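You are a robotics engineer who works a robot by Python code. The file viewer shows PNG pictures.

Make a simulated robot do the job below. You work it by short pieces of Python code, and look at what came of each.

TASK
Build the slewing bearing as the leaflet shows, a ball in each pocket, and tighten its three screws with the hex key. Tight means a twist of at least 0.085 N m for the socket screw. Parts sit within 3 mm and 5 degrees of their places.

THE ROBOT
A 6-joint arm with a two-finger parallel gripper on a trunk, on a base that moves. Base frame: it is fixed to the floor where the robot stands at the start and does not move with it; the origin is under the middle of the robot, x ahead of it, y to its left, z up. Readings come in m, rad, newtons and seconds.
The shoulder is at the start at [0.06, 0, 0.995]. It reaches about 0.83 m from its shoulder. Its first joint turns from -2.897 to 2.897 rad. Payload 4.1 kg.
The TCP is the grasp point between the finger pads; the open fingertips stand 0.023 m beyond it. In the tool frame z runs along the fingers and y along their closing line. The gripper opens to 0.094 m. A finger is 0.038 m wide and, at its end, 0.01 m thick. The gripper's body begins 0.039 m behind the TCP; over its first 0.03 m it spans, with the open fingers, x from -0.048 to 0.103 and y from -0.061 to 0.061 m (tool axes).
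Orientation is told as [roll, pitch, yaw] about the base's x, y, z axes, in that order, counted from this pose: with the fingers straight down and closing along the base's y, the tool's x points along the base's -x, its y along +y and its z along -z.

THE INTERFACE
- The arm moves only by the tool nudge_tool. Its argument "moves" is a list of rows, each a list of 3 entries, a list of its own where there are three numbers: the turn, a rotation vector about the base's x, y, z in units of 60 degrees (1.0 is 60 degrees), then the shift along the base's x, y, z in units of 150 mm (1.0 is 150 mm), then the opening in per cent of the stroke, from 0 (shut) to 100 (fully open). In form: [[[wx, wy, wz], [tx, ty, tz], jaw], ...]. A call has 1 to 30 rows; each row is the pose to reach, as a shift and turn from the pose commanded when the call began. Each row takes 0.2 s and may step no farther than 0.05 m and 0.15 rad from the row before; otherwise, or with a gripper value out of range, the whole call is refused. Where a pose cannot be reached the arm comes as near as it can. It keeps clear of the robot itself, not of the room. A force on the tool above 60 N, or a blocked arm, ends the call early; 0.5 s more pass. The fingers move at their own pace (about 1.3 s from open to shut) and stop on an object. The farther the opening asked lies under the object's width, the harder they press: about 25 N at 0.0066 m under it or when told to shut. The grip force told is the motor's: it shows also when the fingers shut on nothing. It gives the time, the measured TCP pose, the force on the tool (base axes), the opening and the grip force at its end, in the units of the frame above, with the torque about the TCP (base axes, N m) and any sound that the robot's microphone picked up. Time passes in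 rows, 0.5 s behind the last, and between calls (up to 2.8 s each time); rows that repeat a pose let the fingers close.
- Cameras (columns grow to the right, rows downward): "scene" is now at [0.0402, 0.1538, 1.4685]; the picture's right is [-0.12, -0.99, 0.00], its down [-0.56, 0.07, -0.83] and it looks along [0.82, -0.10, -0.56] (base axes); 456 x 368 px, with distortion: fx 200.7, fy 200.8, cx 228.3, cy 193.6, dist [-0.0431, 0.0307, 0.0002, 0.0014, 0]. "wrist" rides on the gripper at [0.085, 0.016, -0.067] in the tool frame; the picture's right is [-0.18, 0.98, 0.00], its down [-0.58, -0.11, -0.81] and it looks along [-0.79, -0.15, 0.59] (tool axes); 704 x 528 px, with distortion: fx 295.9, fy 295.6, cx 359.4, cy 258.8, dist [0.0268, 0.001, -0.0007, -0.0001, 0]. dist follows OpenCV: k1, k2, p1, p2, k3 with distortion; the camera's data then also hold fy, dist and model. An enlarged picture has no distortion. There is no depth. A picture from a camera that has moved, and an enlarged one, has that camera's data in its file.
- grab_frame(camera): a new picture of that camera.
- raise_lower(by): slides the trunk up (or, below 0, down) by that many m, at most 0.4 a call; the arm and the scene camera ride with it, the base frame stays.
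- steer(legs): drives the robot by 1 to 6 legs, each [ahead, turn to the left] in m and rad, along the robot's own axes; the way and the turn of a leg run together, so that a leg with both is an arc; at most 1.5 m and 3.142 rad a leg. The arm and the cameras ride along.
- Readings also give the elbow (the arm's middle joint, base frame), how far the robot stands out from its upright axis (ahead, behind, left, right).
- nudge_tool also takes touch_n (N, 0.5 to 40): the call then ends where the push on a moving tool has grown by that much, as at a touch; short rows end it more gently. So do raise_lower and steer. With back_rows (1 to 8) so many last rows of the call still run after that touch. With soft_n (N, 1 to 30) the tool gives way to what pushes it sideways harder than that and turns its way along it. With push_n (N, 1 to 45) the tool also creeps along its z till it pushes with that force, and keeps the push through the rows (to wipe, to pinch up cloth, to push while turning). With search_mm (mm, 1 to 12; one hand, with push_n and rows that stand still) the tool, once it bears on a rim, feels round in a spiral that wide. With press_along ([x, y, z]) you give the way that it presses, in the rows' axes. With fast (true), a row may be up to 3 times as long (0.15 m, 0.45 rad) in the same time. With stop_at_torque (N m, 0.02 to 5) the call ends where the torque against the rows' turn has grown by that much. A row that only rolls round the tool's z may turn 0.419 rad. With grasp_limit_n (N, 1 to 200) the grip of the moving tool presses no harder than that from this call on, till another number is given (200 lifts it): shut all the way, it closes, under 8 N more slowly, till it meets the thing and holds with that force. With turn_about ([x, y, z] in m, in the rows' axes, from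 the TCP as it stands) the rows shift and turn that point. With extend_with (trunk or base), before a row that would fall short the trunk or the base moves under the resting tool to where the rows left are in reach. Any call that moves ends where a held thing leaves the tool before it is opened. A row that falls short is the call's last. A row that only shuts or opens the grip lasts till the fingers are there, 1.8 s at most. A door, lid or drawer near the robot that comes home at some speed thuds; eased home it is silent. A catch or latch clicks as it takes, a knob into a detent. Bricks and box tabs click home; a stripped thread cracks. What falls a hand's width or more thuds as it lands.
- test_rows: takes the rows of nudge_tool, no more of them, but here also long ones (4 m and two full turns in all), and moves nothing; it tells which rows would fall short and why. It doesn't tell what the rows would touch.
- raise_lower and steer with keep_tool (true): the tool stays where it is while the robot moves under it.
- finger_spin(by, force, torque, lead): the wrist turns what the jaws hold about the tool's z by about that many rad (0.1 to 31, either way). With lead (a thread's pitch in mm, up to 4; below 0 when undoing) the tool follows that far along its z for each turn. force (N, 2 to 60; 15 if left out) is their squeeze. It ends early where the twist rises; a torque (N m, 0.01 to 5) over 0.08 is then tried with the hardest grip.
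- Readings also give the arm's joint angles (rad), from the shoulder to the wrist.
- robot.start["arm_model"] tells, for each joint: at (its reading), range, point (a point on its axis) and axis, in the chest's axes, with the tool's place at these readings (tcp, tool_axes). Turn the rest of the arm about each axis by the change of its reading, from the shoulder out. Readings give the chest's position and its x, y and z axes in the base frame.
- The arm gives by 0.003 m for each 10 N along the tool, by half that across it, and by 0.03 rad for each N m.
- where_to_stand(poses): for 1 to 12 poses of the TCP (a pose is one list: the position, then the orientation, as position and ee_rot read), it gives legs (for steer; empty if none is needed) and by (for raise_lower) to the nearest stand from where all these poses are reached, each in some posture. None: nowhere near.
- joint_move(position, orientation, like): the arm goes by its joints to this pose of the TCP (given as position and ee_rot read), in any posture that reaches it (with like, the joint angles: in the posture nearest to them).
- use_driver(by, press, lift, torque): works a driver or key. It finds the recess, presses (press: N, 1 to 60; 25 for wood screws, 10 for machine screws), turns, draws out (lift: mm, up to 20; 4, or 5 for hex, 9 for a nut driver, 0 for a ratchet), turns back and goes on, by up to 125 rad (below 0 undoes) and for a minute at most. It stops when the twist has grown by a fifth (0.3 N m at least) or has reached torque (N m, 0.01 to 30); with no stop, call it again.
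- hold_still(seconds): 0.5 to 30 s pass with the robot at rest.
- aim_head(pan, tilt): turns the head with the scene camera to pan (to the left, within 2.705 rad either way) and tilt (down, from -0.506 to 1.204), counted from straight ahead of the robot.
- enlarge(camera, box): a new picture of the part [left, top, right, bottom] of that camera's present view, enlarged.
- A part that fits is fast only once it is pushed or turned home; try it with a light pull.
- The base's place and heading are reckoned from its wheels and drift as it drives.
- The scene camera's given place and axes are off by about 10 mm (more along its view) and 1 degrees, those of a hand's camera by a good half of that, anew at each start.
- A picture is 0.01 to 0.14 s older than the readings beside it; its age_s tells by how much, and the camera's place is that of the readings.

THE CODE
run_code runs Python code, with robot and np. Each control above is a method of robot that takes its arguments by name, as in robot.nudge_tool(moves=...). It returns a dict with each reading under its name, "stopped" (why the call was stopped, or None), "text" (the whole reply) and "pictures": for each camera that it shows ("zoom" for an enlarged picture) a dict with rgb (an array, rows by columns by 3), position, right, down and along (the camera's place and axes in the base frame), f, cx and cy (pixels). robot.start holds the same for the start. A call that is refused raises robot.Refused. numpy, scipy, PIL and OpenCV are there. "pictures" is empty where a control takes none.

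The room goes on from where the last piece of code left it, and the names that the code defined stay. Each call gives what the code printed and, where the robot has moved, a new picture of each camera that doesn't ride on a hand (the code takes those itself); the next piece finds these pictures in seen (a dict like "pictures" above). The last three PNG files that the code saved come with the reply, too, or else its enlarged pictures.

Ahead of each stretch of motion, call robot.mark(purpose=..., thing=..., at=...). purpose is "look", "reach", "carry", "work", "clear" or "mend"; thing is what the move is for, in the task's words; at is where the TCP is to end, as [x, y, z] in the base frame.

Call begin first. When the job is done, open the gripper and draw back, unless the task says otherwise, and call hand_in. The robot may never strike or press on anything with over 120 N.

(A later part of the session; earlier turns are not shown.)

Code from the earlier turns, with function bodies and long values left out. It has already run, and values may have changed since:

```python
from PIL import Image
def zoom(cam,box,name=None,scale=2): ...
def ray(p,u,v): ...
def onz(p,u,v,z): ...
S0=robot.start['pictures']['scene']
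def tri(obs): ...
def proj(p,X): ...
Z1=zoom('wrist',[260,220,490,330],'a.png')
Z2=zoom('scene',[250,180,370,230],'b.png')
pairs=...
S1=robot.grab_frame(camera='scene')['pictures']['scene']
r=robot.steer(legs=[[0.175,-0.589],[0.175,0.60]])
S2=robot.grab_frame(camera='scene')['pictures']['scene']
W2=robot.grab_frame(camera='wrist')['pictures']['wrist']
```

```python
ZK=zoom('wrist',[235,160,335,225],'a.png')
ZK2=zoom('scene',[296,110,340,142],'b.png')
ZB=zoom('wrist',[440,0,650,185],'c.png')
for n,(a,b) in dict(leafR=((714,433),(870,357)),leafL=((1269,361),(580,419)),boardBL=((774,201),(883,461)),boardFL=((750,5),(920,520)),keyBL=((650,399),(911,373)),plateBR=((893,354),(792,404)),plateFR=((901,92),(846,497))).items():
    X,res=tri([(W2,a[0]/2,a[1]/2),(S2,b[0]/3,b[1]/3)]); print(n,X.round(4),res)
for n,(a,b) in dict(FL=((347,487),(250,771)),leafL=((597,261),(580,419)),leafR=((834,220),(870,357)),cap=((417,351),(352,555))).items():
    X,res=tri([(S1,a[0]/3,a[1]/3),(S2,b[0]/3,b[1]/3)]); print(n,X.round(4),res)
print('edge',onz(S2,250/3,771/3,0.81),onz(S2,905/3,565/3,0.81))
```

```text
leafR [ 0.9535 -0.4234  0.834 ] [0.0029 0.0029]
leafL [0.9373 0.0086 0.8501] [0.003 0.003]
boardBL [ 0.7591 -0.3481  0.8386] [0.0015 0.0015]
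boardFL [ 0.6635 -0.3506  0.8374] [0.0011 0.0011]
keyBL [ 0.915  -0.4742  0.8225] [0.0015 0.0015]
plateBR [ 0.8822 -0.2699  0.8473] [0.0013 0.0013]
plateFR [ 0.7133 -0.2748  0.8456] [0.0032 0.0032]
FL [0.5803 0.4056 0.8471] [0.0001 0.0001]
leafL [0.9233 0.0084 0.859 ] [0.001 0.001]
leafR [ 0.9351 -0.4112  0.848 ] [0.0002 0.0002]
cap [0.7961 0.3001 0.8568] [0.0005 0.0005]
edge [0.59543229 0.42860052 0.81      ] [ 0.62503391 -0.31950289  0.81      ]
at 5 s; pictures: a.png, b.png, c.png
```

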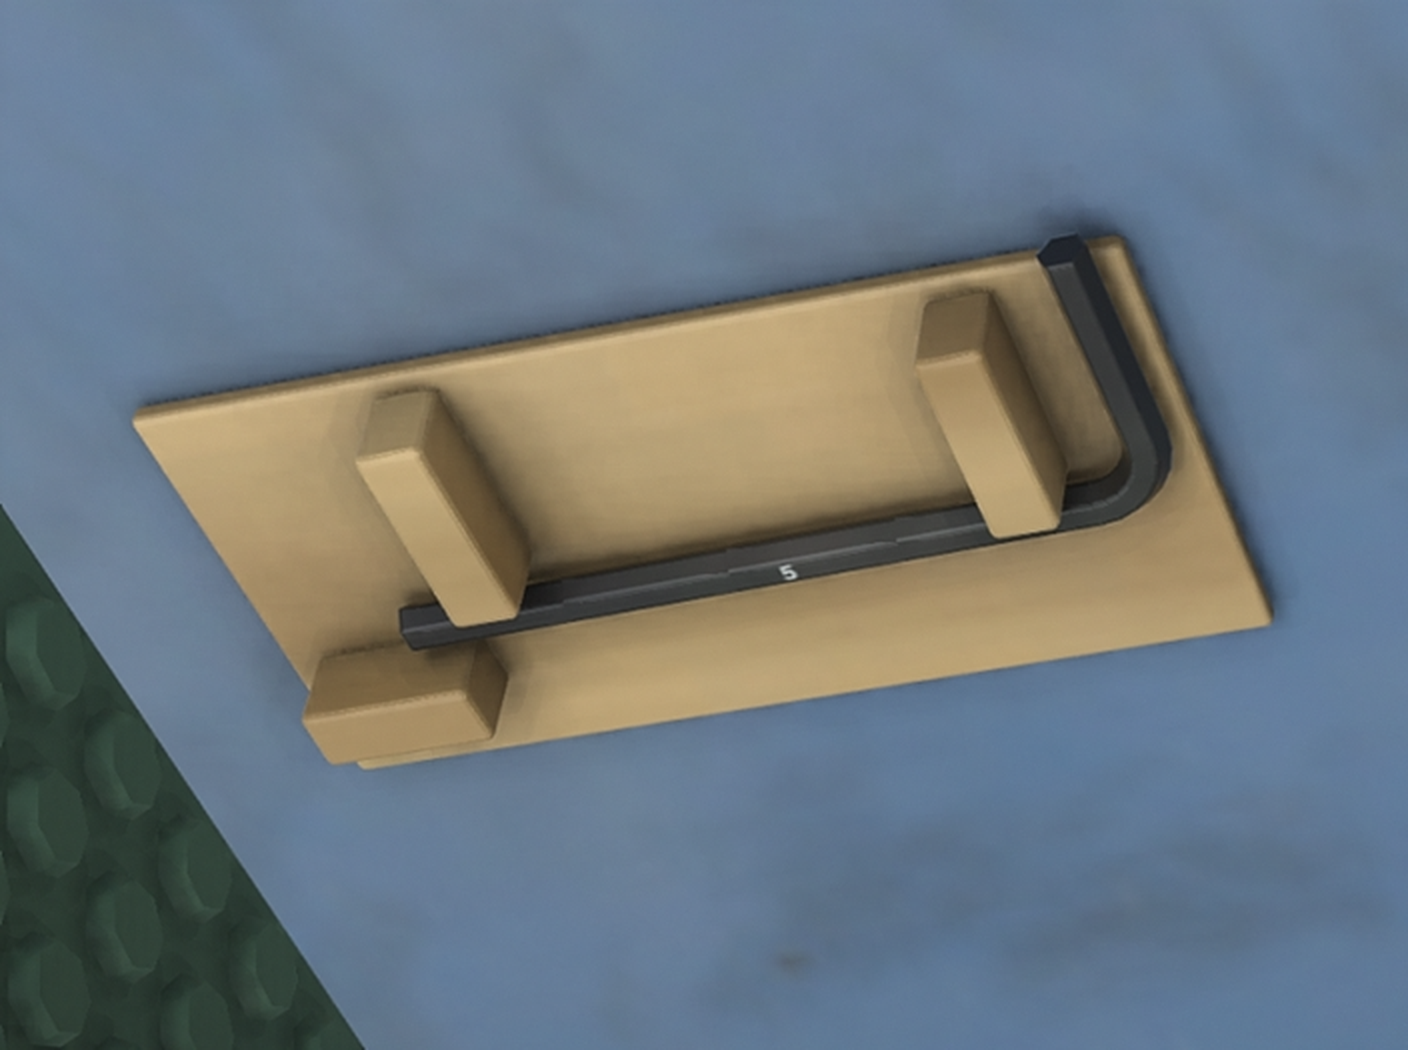

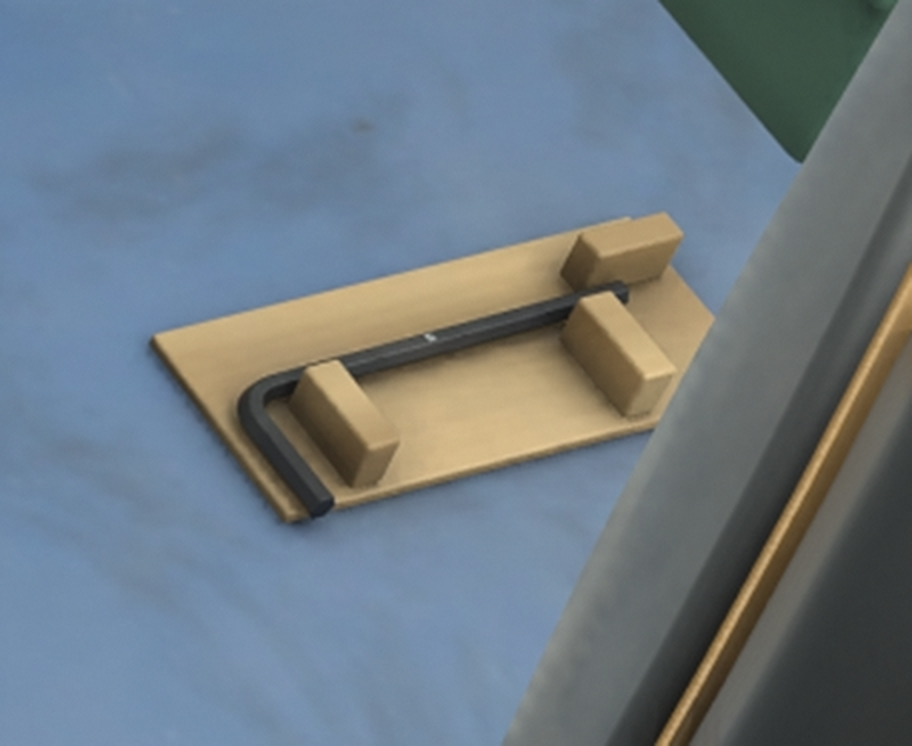

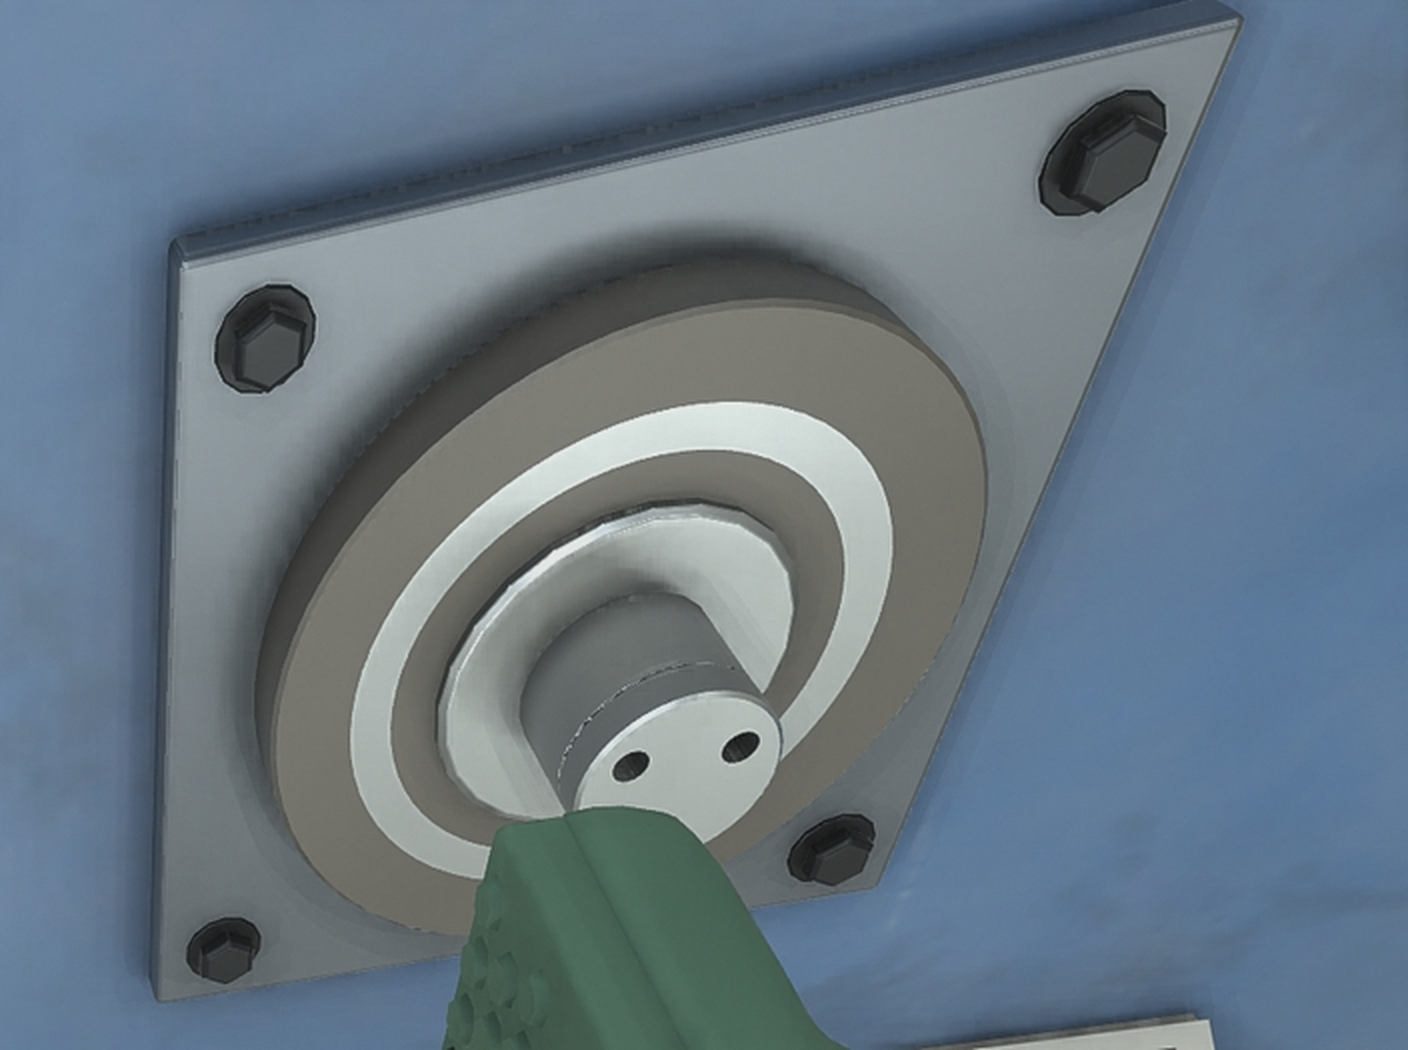

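```python
from scipy.optimize import least_squares
from scipy.spatial.transform import Rotation as Rot
def corr(p,c):
    # c: 3 rot, 3 shift in the camera's own axes
    Rm=np.array([p['right'],p['down'],p['along']]).T
    U,_,Vt=np.linalg.svd(Rm); Rm=U@Vt
    R2=Rm@Rot.from_rotvec(c[:3]).as_matrix()
    q=dict(p); q['position']=np.array(p['position'])+Rm@c[3:6]; q['right'],q['down'],q['along']=R2.T
    return q
obs=[]
def add(name,cam,p,u,v,s): obs.append((name,cam,p,u/s,v/s))
for n,(a,b) in pairs.items():
    add(n,'w',Z1,*a,2); add(n,'s',Z2,*b,2)
for n,a in dict(leafR=(714,433),leafL=(1269,361),boardBL=(774,201),boardFL=(750,5),b1=(670,95),b3=(524,132),b4=(690,178),b6=(557,208),gearx=None).items():
    if a: add(n,'w',W2,*a,2)
add('keyplBL','w',ZK,1270,622,2); add('keyplFR','w',ZK,136,418,2); add('keyplBL','s',ZK2,151,338,2)
add('plateFL','w',ZB,1242,19,2); add('plateFR','w',ZB,182,267,2); add('plateBR','w',ZB,160,1000,2); add('plateBL','w',ZB,878,885,2)
add('plateBR','w',Z1,840,636,2); add('plateBL','w',Z1,1281,590,2); add('plateBL','s',Z2,40,330,2)
for n,a in dict(leafR=(870,357),leafL=(580,419),boardBL=(883,461),boardFL=(920,518),plateBR=(792,404),plateFR=(846,497),plateFL=(716,535),plateBL=(671,430),FL=(250,771),cap=(352,555),BL=(256,355),BR=(972,208),gear=(436,393)).items(): add(n,'s',S2,*a,3)
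for n,a in dict(FL=(347,487),BL=(326,220),BR=(931,116),cap=(417,351),gear=(480,239),leafL=(597,261),leafR=(834,220)).items(): add(n,'s',S1,*a,3)
for n,a in dict(FL=(439,765),BL=(485,530),BR=(994,491),cap=(532,643),gear=(603,556),leafL=(702,585),leafR=(917,569)).items(): add(n,'s',S0,*a,3)
names=sorted({o[0] for o in obs})
X0=np.array([tri([(o[2],o[3],o[4]) for o in obs if o[0]==n])[0] for n in names])
late=[id(q) for q in (W2,ZK,ZK2,ZB,S2)]
def odo(p,o):
    Rz=Rot.from_rotvec([0,0,o[2]]).as_matrix(); c=np.array([0.332,-0.1,0]); q=dict(p)
    q['position']=Rz@(p['position']-c)+c+[o[0],o[1],0]
    for k in('right','down','along'): q[k]=Rz@p[k]
    return q
def f(x):
    cw,cs,o=x[:6],x[6:12],x[12:15]; X=x[15:].reshape(-1,3); r=[]
    for n,cam,p,u,v in obs:
        q=corr(p,cw if cam=='w' else cs)
        if id(p) not in late: q=odo(q,o)
        s=1.0 if p.get('dist') is None else 0.5
        r+=list((proj(q,X[names.index(n)])-[u,v])/s)
    r+=list(cw[:3]/0.006)+list(cw[3:]/0.004)+list(cs[:3]/0.012)+list(cs[3:]/0.008)+list(o/[0.005,0.005,0.008])
    return np.array(r)
sol=least_squares(f,np.r_[np.zeros(15),X0.ravel()],loss='soft_l1')
print(sol.x[:15].round(4), np.sqrt(np.mean(sol.fun**2)))
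for n,X in zip(names,sol.x[15:].reshape(-1,3)): print(n,X.round(4))
CS=sol.x[6:12]; CW=sol.x[:6]
q=corr(S2,CS)
for z in (0.82,0.835,0.85): print(z,onz(q,250/3,771/3,z).round(3),onz(q,905/3,565/3,z).round(3),'shelf',onz(q,577/3,763/3,0.83).round(3),onz(q,795/3,695/3,0.83).round(3),'cage',onz(q,618/3,557/3,z+0.02).round(3))
```

```text
[-0.0076 -0.0028 -0.01    0.0001 -0.001   0.0007  0.0014  0.0165 -0.0073
 -0.0002 -0.003  -0.007   0.0014  0.001   0.0043] 0.5056145240160955
BL [1.1913 0.4188 0.8495]
BR [ 1.2509 -0.7808  0.8548]
FL [0.5786 0.3964 0.8452]
b1 [ 0.6844 -0.3988  0.8679]
b3 [ 0.6879 -0.4792  0.8681]
b4 [ 0.7245 -0.3972  0.8681]
b6 [ 0.7281 -0.4776  0.8679]
boardBL [ 0.7485 -0.3518  0.861 ]
boardFL [ 0.6586 -0.3546  0.8609]
cap [0.7951 0.2909 0.8571]
gear [0.9993 0.1698 0.8846]
keyplBL [ 0.8921 -0.4667  0.8561]
keyplFR [ 0.8439 -0.5841  0.854 ]
leafL [ 0.9311 -0.0025  0.858 ]
leafR [ 0.9367 -0.4221  0.858 ]
plateBL [ 0.8676 -0.108   0.8631]
plateBR [ 0.8727 -0.2757  0.8651]
plateFL [ 0.7006 -0.1141  0.8623]
plateFR [ 0.7076 -0.2817  0.8624]
post [ 0.7875 -0.1945  0.9211]
0.82 [0.589 0.412 0.82 ] [ 0.623 -0.332  0.82 ] shelf [0.502 0.095 0.83 ] [ 0.506 -0.139  0.83 ] cage [ 0.718 -0.001  0.84 ]
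0.835 [0.583 0.403 0.835] [ 0.616 -0.323  0.835] shelf [0.502 0.095 0.83 ] [ 0.506 -0.139  0.83 ] cage [0.708 0.    0.855]
0.85 [0.577 0.394 0.85 ] [ 0.609 -0.314  0.85 ] shelf [0.502 0.095 0.83 ] [ 0.506 -0.139  0.83 ] cage [0.699 0.002 0.87 ]
at 5 s; pictures: none, as the robot has not moved
```

```python
ZC=zoom('scene',[180,164,232,210],'a.png',3)
ZP=zoom('scene',[220,128,286,182],'b.png',3)
ZG=zoom('scene',[125,118,169,152],'c.png',3)
```

```text
at 5 s; pictures: a.png, b.png, c.png
```

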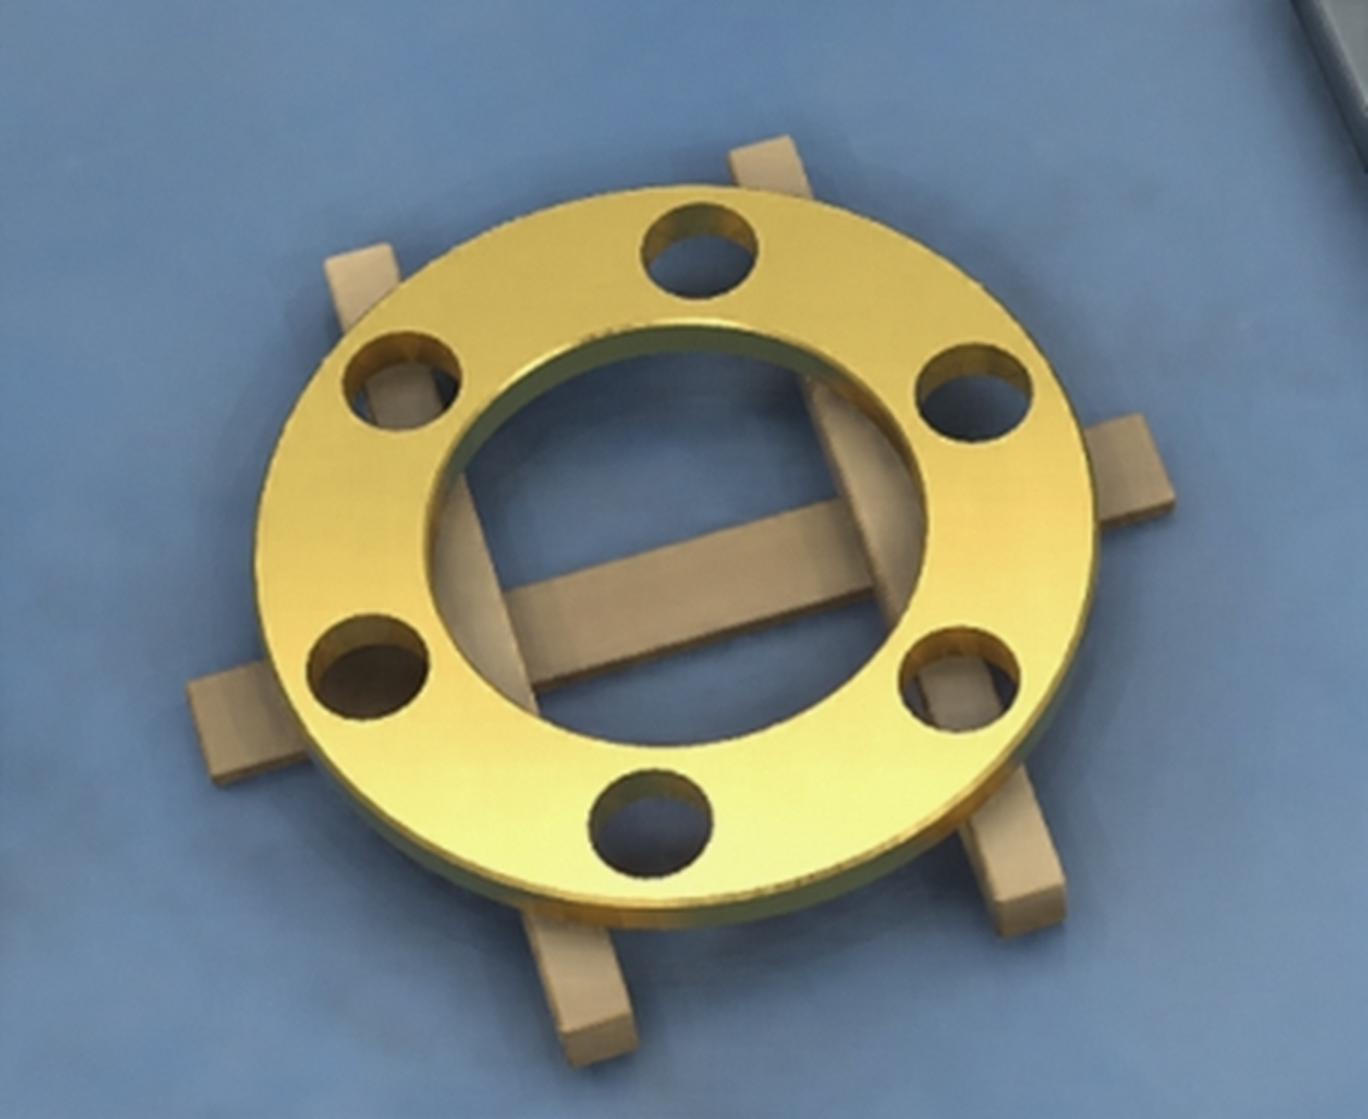

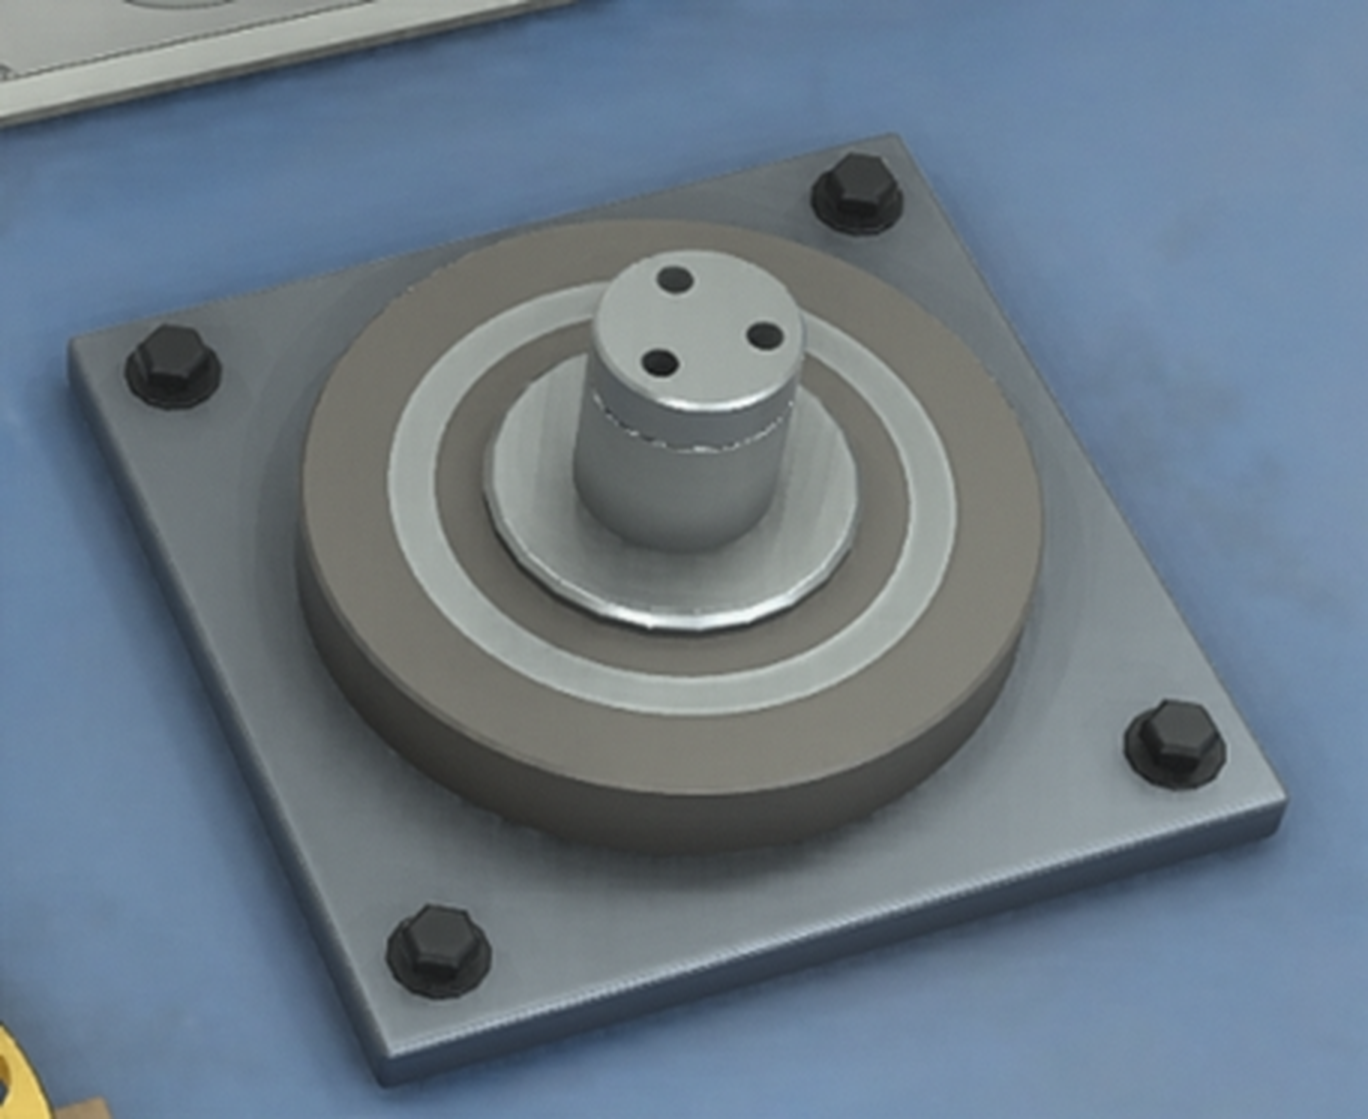

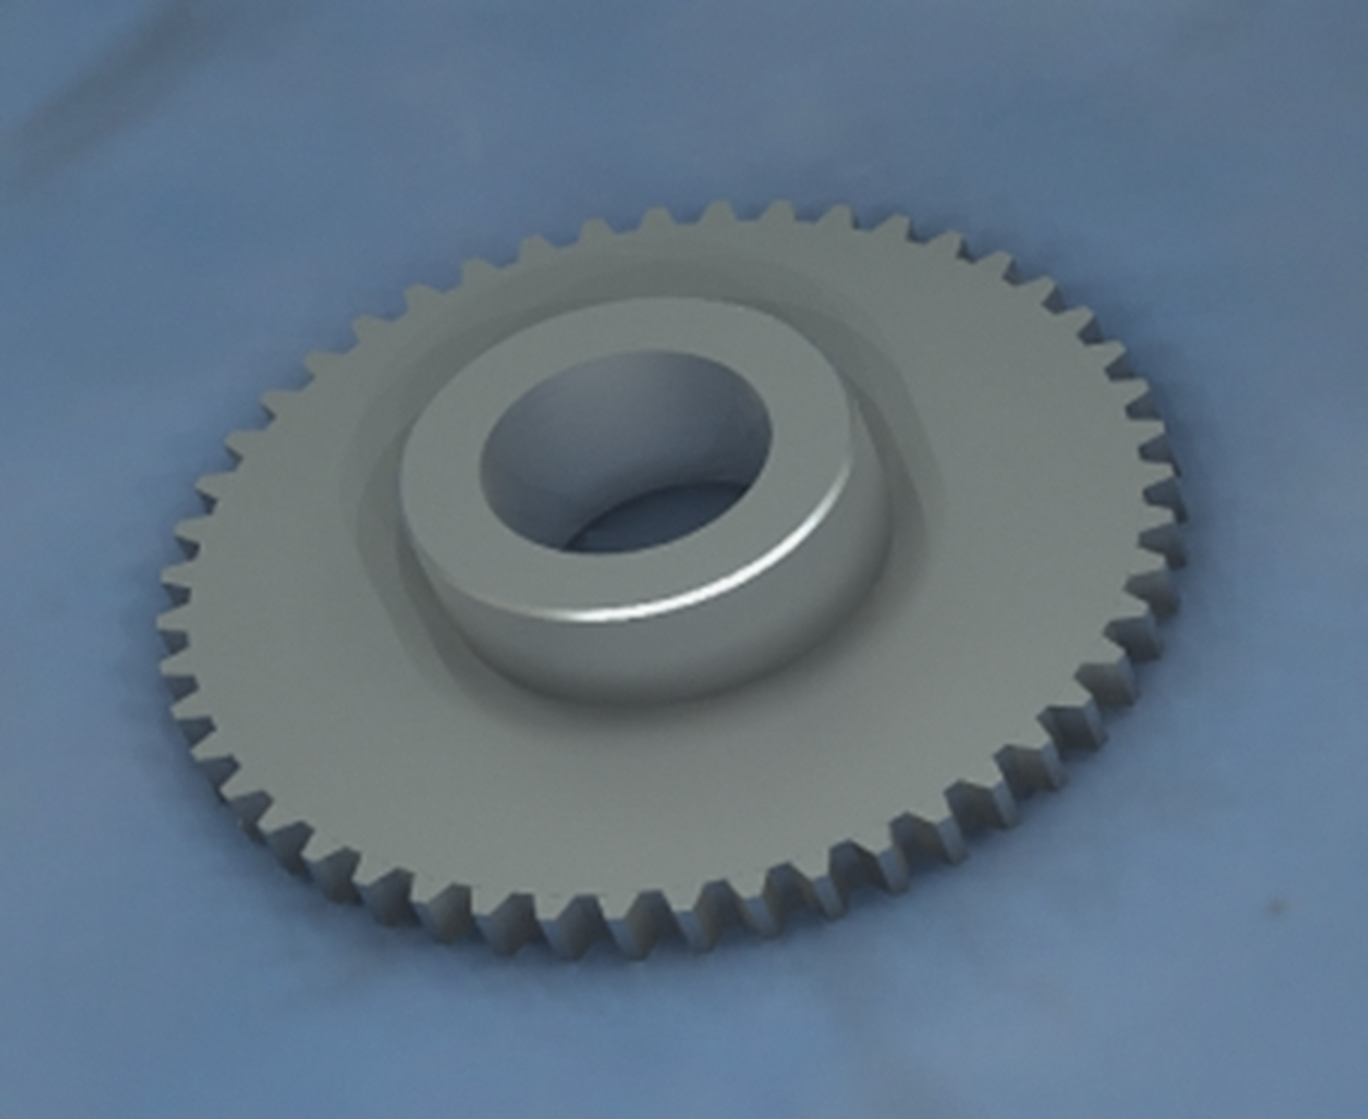

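```python
def circ(P):
    P=np.array(P)[:,:2]; A=np.c_[2*P,np.ones(len(P))]; s=np.linalg.lstsq(A,(P**2).sum(1),rcond=None)[0]
    r=np.sqrt(s[2]+s[0]**2+s[1]**2); return s[:2].round(4),round(r,4),round(float(np.std(np.linalg.norm(P-s[:2],axis=1))),5)
def cz(p,pts,z,s): return circ([onz(p,u/s,v/s,z) for u,v in pts])
q=corr(ZC,CS)
for z in (0.87,0.875):
    print('cage out',cz(q,[(255,560),(680,185),(1097,520),(680,905),(400,285),(950,262),(950,810),(400,825)],z,3))
    print('cage in',cz(q,[(428,540),(690,322),(927,520),(680,746),(500,690),(860,675)],z,3))
    pk=[onz(q,u/3,v/3,z) for u,v in [(699,250),(974,392),(959,679),(650,823),(367,667),(402,381)]]
    print('pockets',circ(pk),[np.degrees(np.arctan2(*(k[:2]-circ(pk)[0])[::-1])).round(1) for k in pk], np.linalg.norm(onz(q,588/3,825/3,z)-onz(q,713/3,821/3,z)))
print('cage bottom', [cz(q,[(680,928),(400,852),(950,838)],z,3) for z in (0.86,0.862,0.864,0.866)])
q=corr(ZP,CS)
print('post top',cz(q,[(592,330),(695,250),(804,330),(700,408)],0.921,3))
for z in (0.877,0.88,0.883,0.886):
    print(z,'race',cz(q,[(302,500),(640,218),(1042,510),(690,794),(400,695),(950,705)],z,3),'track',cz(q,[(388,490),(956,510),(690,715),(480,325)],z,3),'collar',cz(q,[(487,480),(858,495),(680,622),(540,378)],z,3),'postfoot',cz(q,[(576,480),(680,552),(778,490)],z,3))
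print([onz(q,u/3,v/3,0.921).round(4) for u,v in [(675,279),(765,336),(659,362)]], np.linalg.norm(onz(q,641/3,362/3,0.921)-onz(q,678/3,362/3,0.921)))
q=corr(ZG,CS)
for z in (0.875,0.88,0.885):
    print(z,'hub',cz(q,[(402,480),(670,297),(851,430),(600,615)],z,3),'bore',cz(q,[(481,470),(650,349),(773,435),(600,555)],z,3))
for z in (0.856,0.86): print(z,'gear',cz(q,[(158,625),(780,200),(1175,520),(620,922),(320,352),(1040,755)],z,3))
```

```text
cage out (array([0.6988, 0.0026]), np.float64(0.0579), 0.00027)
cage in (array([0.6988, 0.0025]), np.float64(0.0343), 0.00013)
pockets (array([0.6993, 0.0027]), np.float64(0.0462), 0.00014) [np.float64(-17.6), np.float64(-77.5), np.float64(-138.0), np.float64(162.0), np.float64(102.5), np.float64(42.3)] 0.016503491668410003
cage out (array([0.6956, 0.0029]), np.float64(0.0573), 0.00027)
cage in (array([0.6957, 0.0029]), np.float64(0.034), 0.00013)
pockets (array([0.6961, 0.0031]), np.float64(0.0458), 0.00014) [np.float64(-17.7), np.float64(-77.5), np.float64(-138.0), np.float64(162.0), np.float64(102.5), np.float64(42.3)] 0.016357542838176056
cage bottom [(array([0.7026, 0.002 ]), np.float64(0.0602), 0.0), (array([0.7014, 0.0021]), np.float64(0.06), 0.0), (array([0.7001, 0.0023]), np.float64(0.0598), 0.0), (array([0.6989, 0.0024]), np.float64(0.0596), 0.0)]
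post top (array([ 0.7875, -0.1942]), np.float64(0.0179), 1e-05)
0.877 race (array([ 0.7899, -0.1955]), np.float64(0.0666), 0.00076) track (array([ 0.7905, -0.1963]), np.float64(0.0508), 0.00012) collar (array([ 0.7928, -0.1974]), np.float64(0.033), 0.00018) postfoot (array([ 0.7938, -0.1986]), np.float64(0.0182), 0.0)
0.88 race (array([ 0.7875, -0.1942]), np.float64(0.0663), 0.00076) track (array([ 0.7881, -0.195 ]), np.float64(0.0505), 0.00012) collar (array([ 0.7904, -0.1961]), np.float64(0.0328), 0.00018) postfoot (array([ 0.7914, -0.1973]), np.float64(0.0181), 0.0)
0.883 race (array([ 0.7851, -0.1929]), np.float64(0.0659), 0.00076) track (array([ 0.7857, -0.1938]), np.float64(0.0502), 0.00012) collar (array([ 0.788 , -0.1948]), np.float64(0.0326), 0.00018) postfoot (array([ 0.7889, -0.196 ]), np.float64(0.018), 0.0)
0.886 race (array([ 0.7827, -0.1916]), np.float64(0.0655), 0.00075) track (array([ 0.7833, -0.1925]), np.float64(0.0499), 0.00012) collar (array([ 0.7855, -0.1935]), np.float64(0.0324), 0.00018) postfoot (array([ 0.7865, -0.1947]), np.float64(0.0179), 0.0)
[array([ 0.7991, -0.1944,  0.921 ]), array([ 0.7827, -0.2045,  0.921 ]), array([ 0.7821, -0.1852,  0.921 ])] 0.006220970940109339
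0.875 hub (array([1.0071, 0.1724]), np.float64(0.0284), 0.00034) bore (array([1.0076, 0.1724]), np.float64(0.0185), 0.00018)
0.88 hub (array([1.0012, 0.1712]), np.float64(0.0282), 0.00033) bore (array([1.0017, 0.1712]), np.float64(0.0183), 0.00018)
0.885 hub (array([0.9953, 0.1701]), np.float64(0.0279), 0.00033) bore (array([0.9957, 0.1701]), np.float64(0.0181), 0.00018)
0.856 gear (array([1.0105, 0.1726]), np.float64(0.0655), 0.00048)
0.86 gear (array([1.0059, 0.1717]), np.float64(0.065), 0.00048)
at 5 s; pictures: none, as the robot has not moved
```

```python
R0=np.diag([-1.,1,-1])
def Rof(e): return Rot.from_euler('xyz',e).as_matrix()@R0
def rpy(R): return Rot.from_matrix(R@R0.T).as_euler('xyz')
Pn=np.array(r['position']); Rn=Rof(r['ee_rot'])
def totool(p,P,R):
    q=dict(p); q['position']=R.T@(p['position']-P)
    for k in('right','down','along'): q[k]=R.T@p[k]
    return q
for c in (np.zeros(6),CW):
    T=totool(corr(W2,c),Pn,Rn); print({k:np.round(T[k],4) for k in('position','right','down','along')})
    def onpl(p,u,v,ax,val):
        o,d=ray(p,u,v); return o+d*(val-o[ax])/d[ax]
    for n,(u,v) in dict(tipin=(1012,294),tipout=(1078,294),step=(1138,372),stepout=(1160,375),topout=(1272,541),topin=(1175,556),blackout=(1300,545),black2=(1358,632),Ltipin=(465,377),Ltipout=(420,386),Lstep=(380,467),Lstepout=(360,475),Ltopout=(285,625),Ltopin=(350,628)).items():
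        print(n,(onpl(T,u/2,v/2,0,0.019)*1000).round(1))
    print('far tip',(onpl(T,975/2,445/2,1,0.047)*1000).round(1),(onpl(T,547/2,497/2,1,-0.047)*1000).round(1),'near',(onpl(T,1012/2,294/2,1,0.047)*1000).round(1),(onpl(T,465/2,377/2,1,-0.047)*1000).round(1),(onpl(T,1172/2,560/2,1,0.047)*1000).round(1),(onpl(T,352/2,635/2,1,-0.047)*1000).round(1))
ZF=zoom('wrist',[470,130,700,350],'a.png')
ZF2=zoom('wrist',[100,175,300,375],'b.png')
```

```text
{'position': array([ 0.085 ,  0.0155, -0.0673]), 'right': array([-0.1835,  0.983 , -0.0013]), 'down': array([-0.5819, -0.1097, -0.8058]), 'along': array([-0.7923, -0.1471,  0.5921])}
tipin [19.  52.8 21.3]
tipout [19.  61.9 18.5]
step [19.  63.4 -0.8]
stepout [19.  65.6 -1.9]
topout [ 19.   65.6 -29.8]
topin [ 19.   55.8 -30.6]
blackout [ 19.   67.9 -30.6]
black2 [ 19.   67.5 -40.9]
Ltipin [ 19.  -46.3  22.2]
Ltipout [ 19.  -55.4  21.5]
Lstep [ 19.  -56.3   0.9]
Lstepout [ 19.  -59.6  -0.4]
Ltopout [ 19.  -60.2 -28.6]
Ltopin [ 19.  -49.3 -30.1]
far tip [-2.1 47.   7.8] [-20.  -47.   23.3] near [29.2 47.   7.5] [ 18.2 -47.   23.3] [ 32.7  47.  -38.6] [ 20.6 -47.  -32.1]
{'position': array([ 0.085 ,  0.0156, -0.0661]), 'right': array([-0.1799,  0.9836,  0.0084]), 'down': array([-0.5777, -0.0987, -0.8103]), 'along': array([-0.7962, -0.1506,  0.586 ])}
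tipin [19.  52.  22.1]
tipout [19.  61.1 19.5]
step [19.  62.8  0.5]
stepout [19.  65.1 -0.7]
topout [ 19.   65.5 -28.3]
topin [ 19.   55.7 -29.3]
blackout [ 19.   67.8 -29.1]
black2 [ 19.   67.5 -39.4]
Ltipin [ 19.  -46.2  21.5]
Ltipout [ 19.  -55.3  20.7]
Lstep [ 19.  -56.    0.4]
Lstepout [ 19.  -59.3  -0.9]
Ltopout [ 19.  -59.7 -28.8]
Ltopin [ 19.  -49.  -30.2]
far tip [-3.6 47.   9.9] [-19.9 -47.   22.5] near [28.  47.  10.1] [ 18.2 -47.   22.6] [ 32.7  47.  -37.3] [ 20.3 -47.  -31.9]
at 5 s; pictures: a.png, b.png
```

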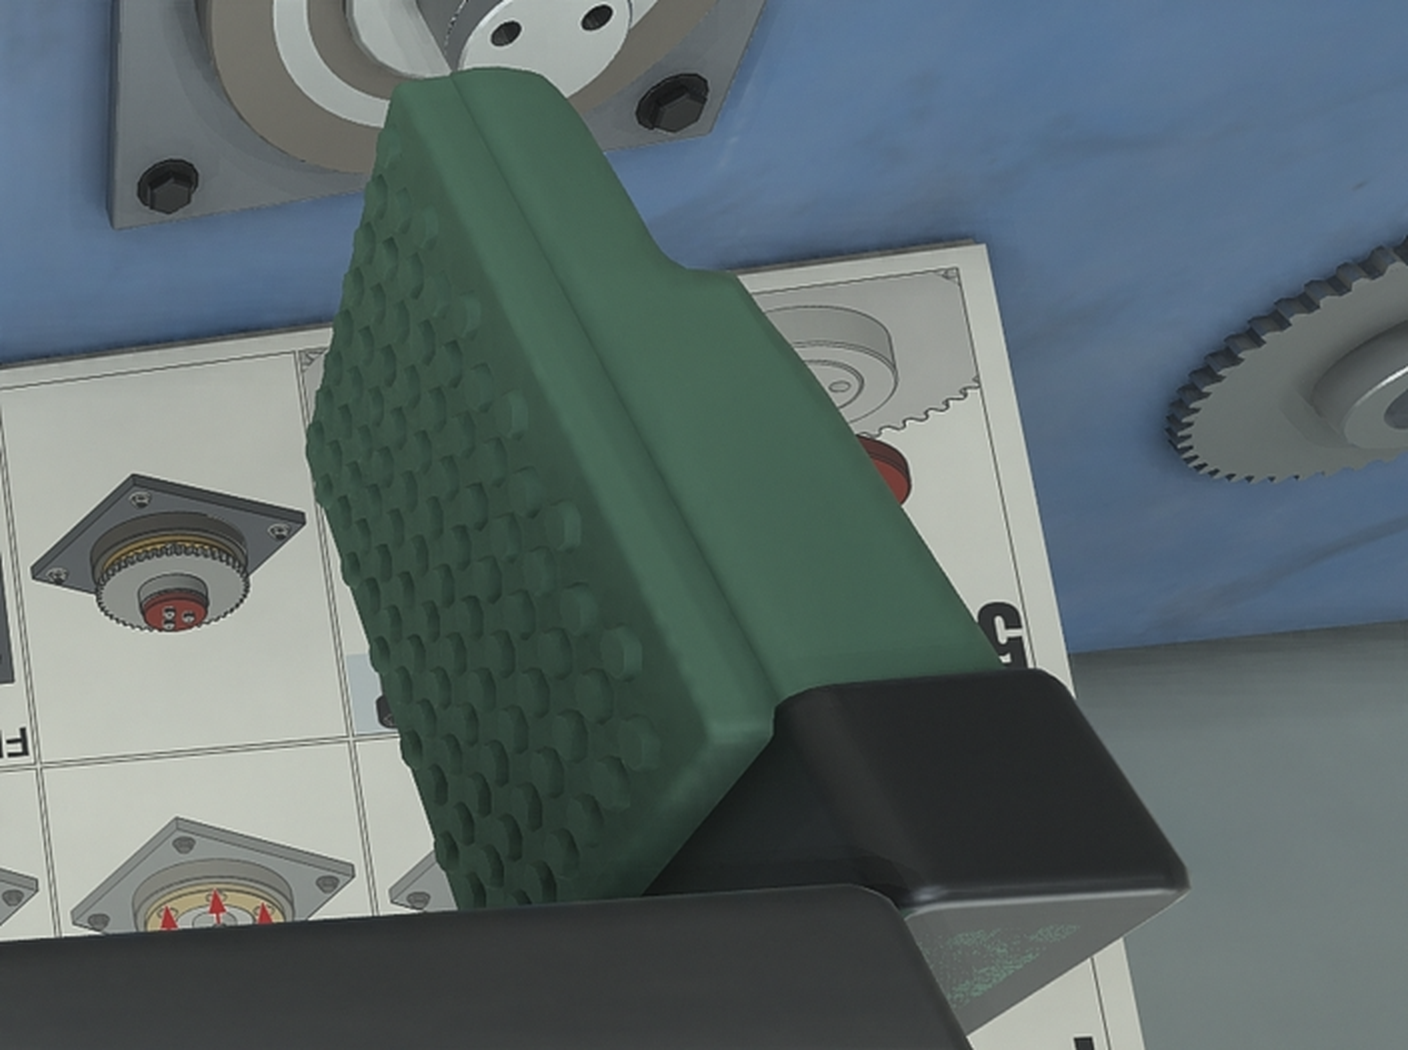

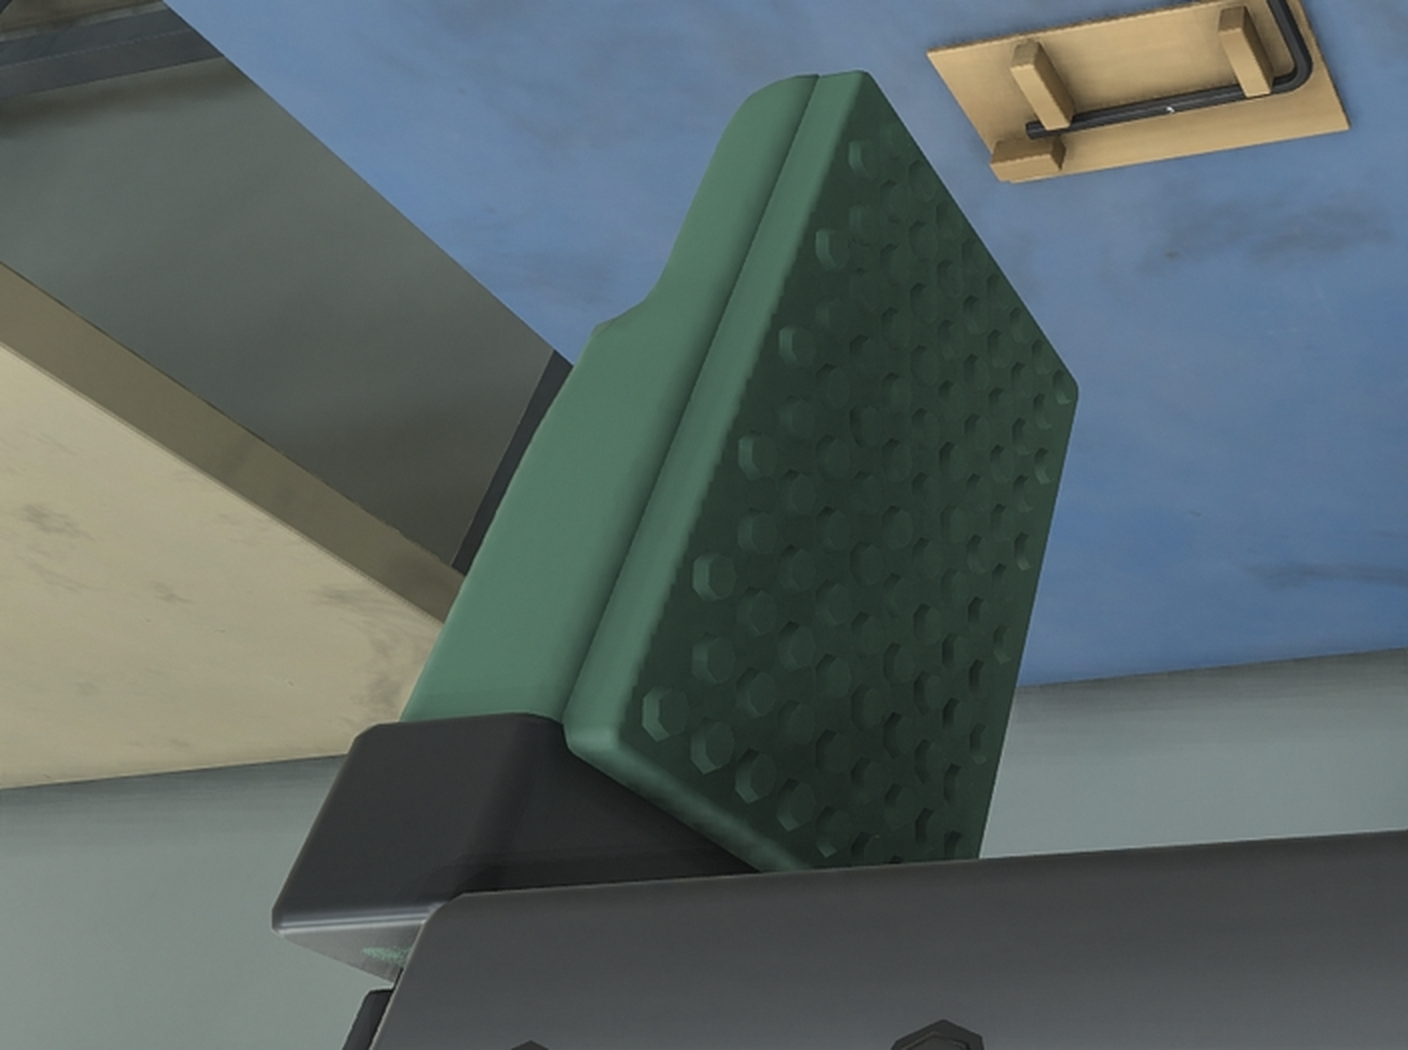

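```python
robot.mark(purpose='reach',thing='table with the slewing bearing parts',at=[0.72,-0.355,1.1535])
r=robot.steer(legs=[[0.058,0.025]])
print(r['text'])
ST=r
S3=robot.grab_frame(camera='scene')['pictures']['scene']
W3=robot.grab_frame(camera='wrist')['pictures']['wrist']
Image.fromarray(W3['rgb']).resize((704*2,528*2),Image.LANCZOS).save('b.png')
```

```text
time_s: 6.3
position: [0.7169, -0.3564, 1.1539]
ee_rot: [0.001, 0.0, 0.032]
wrist_force: [-0.7, -0.4, 0.4]
ft_torque: [0.0, 0.01, -0.01]
opening: 0.0941
gripper_force: 0.1
joint angles: [0.799, -0.007, 0.0, 1.616, 0.0, 1.532, -0.799]
elbow: [0.4751, -0.1221, 1.3071]
trunk travel left (down, up): [-0.425, 0.165]
robot x, y, heading: [0.3913, -0.1032, 0.033]
stands out: [0.372, 0.259, 0.274, 0.327]
chest position: [0.3897, -0.1, 0.9953]
chest axes: [[0.9995, 0.0331, 0.0002], [-0.0331, 0.9995, 0.0], [-0.0002, 0.0, 1.0]]
head pan, tilt: [-0.302, 1.051]
at 6 s; pictures: scene, b.png
```

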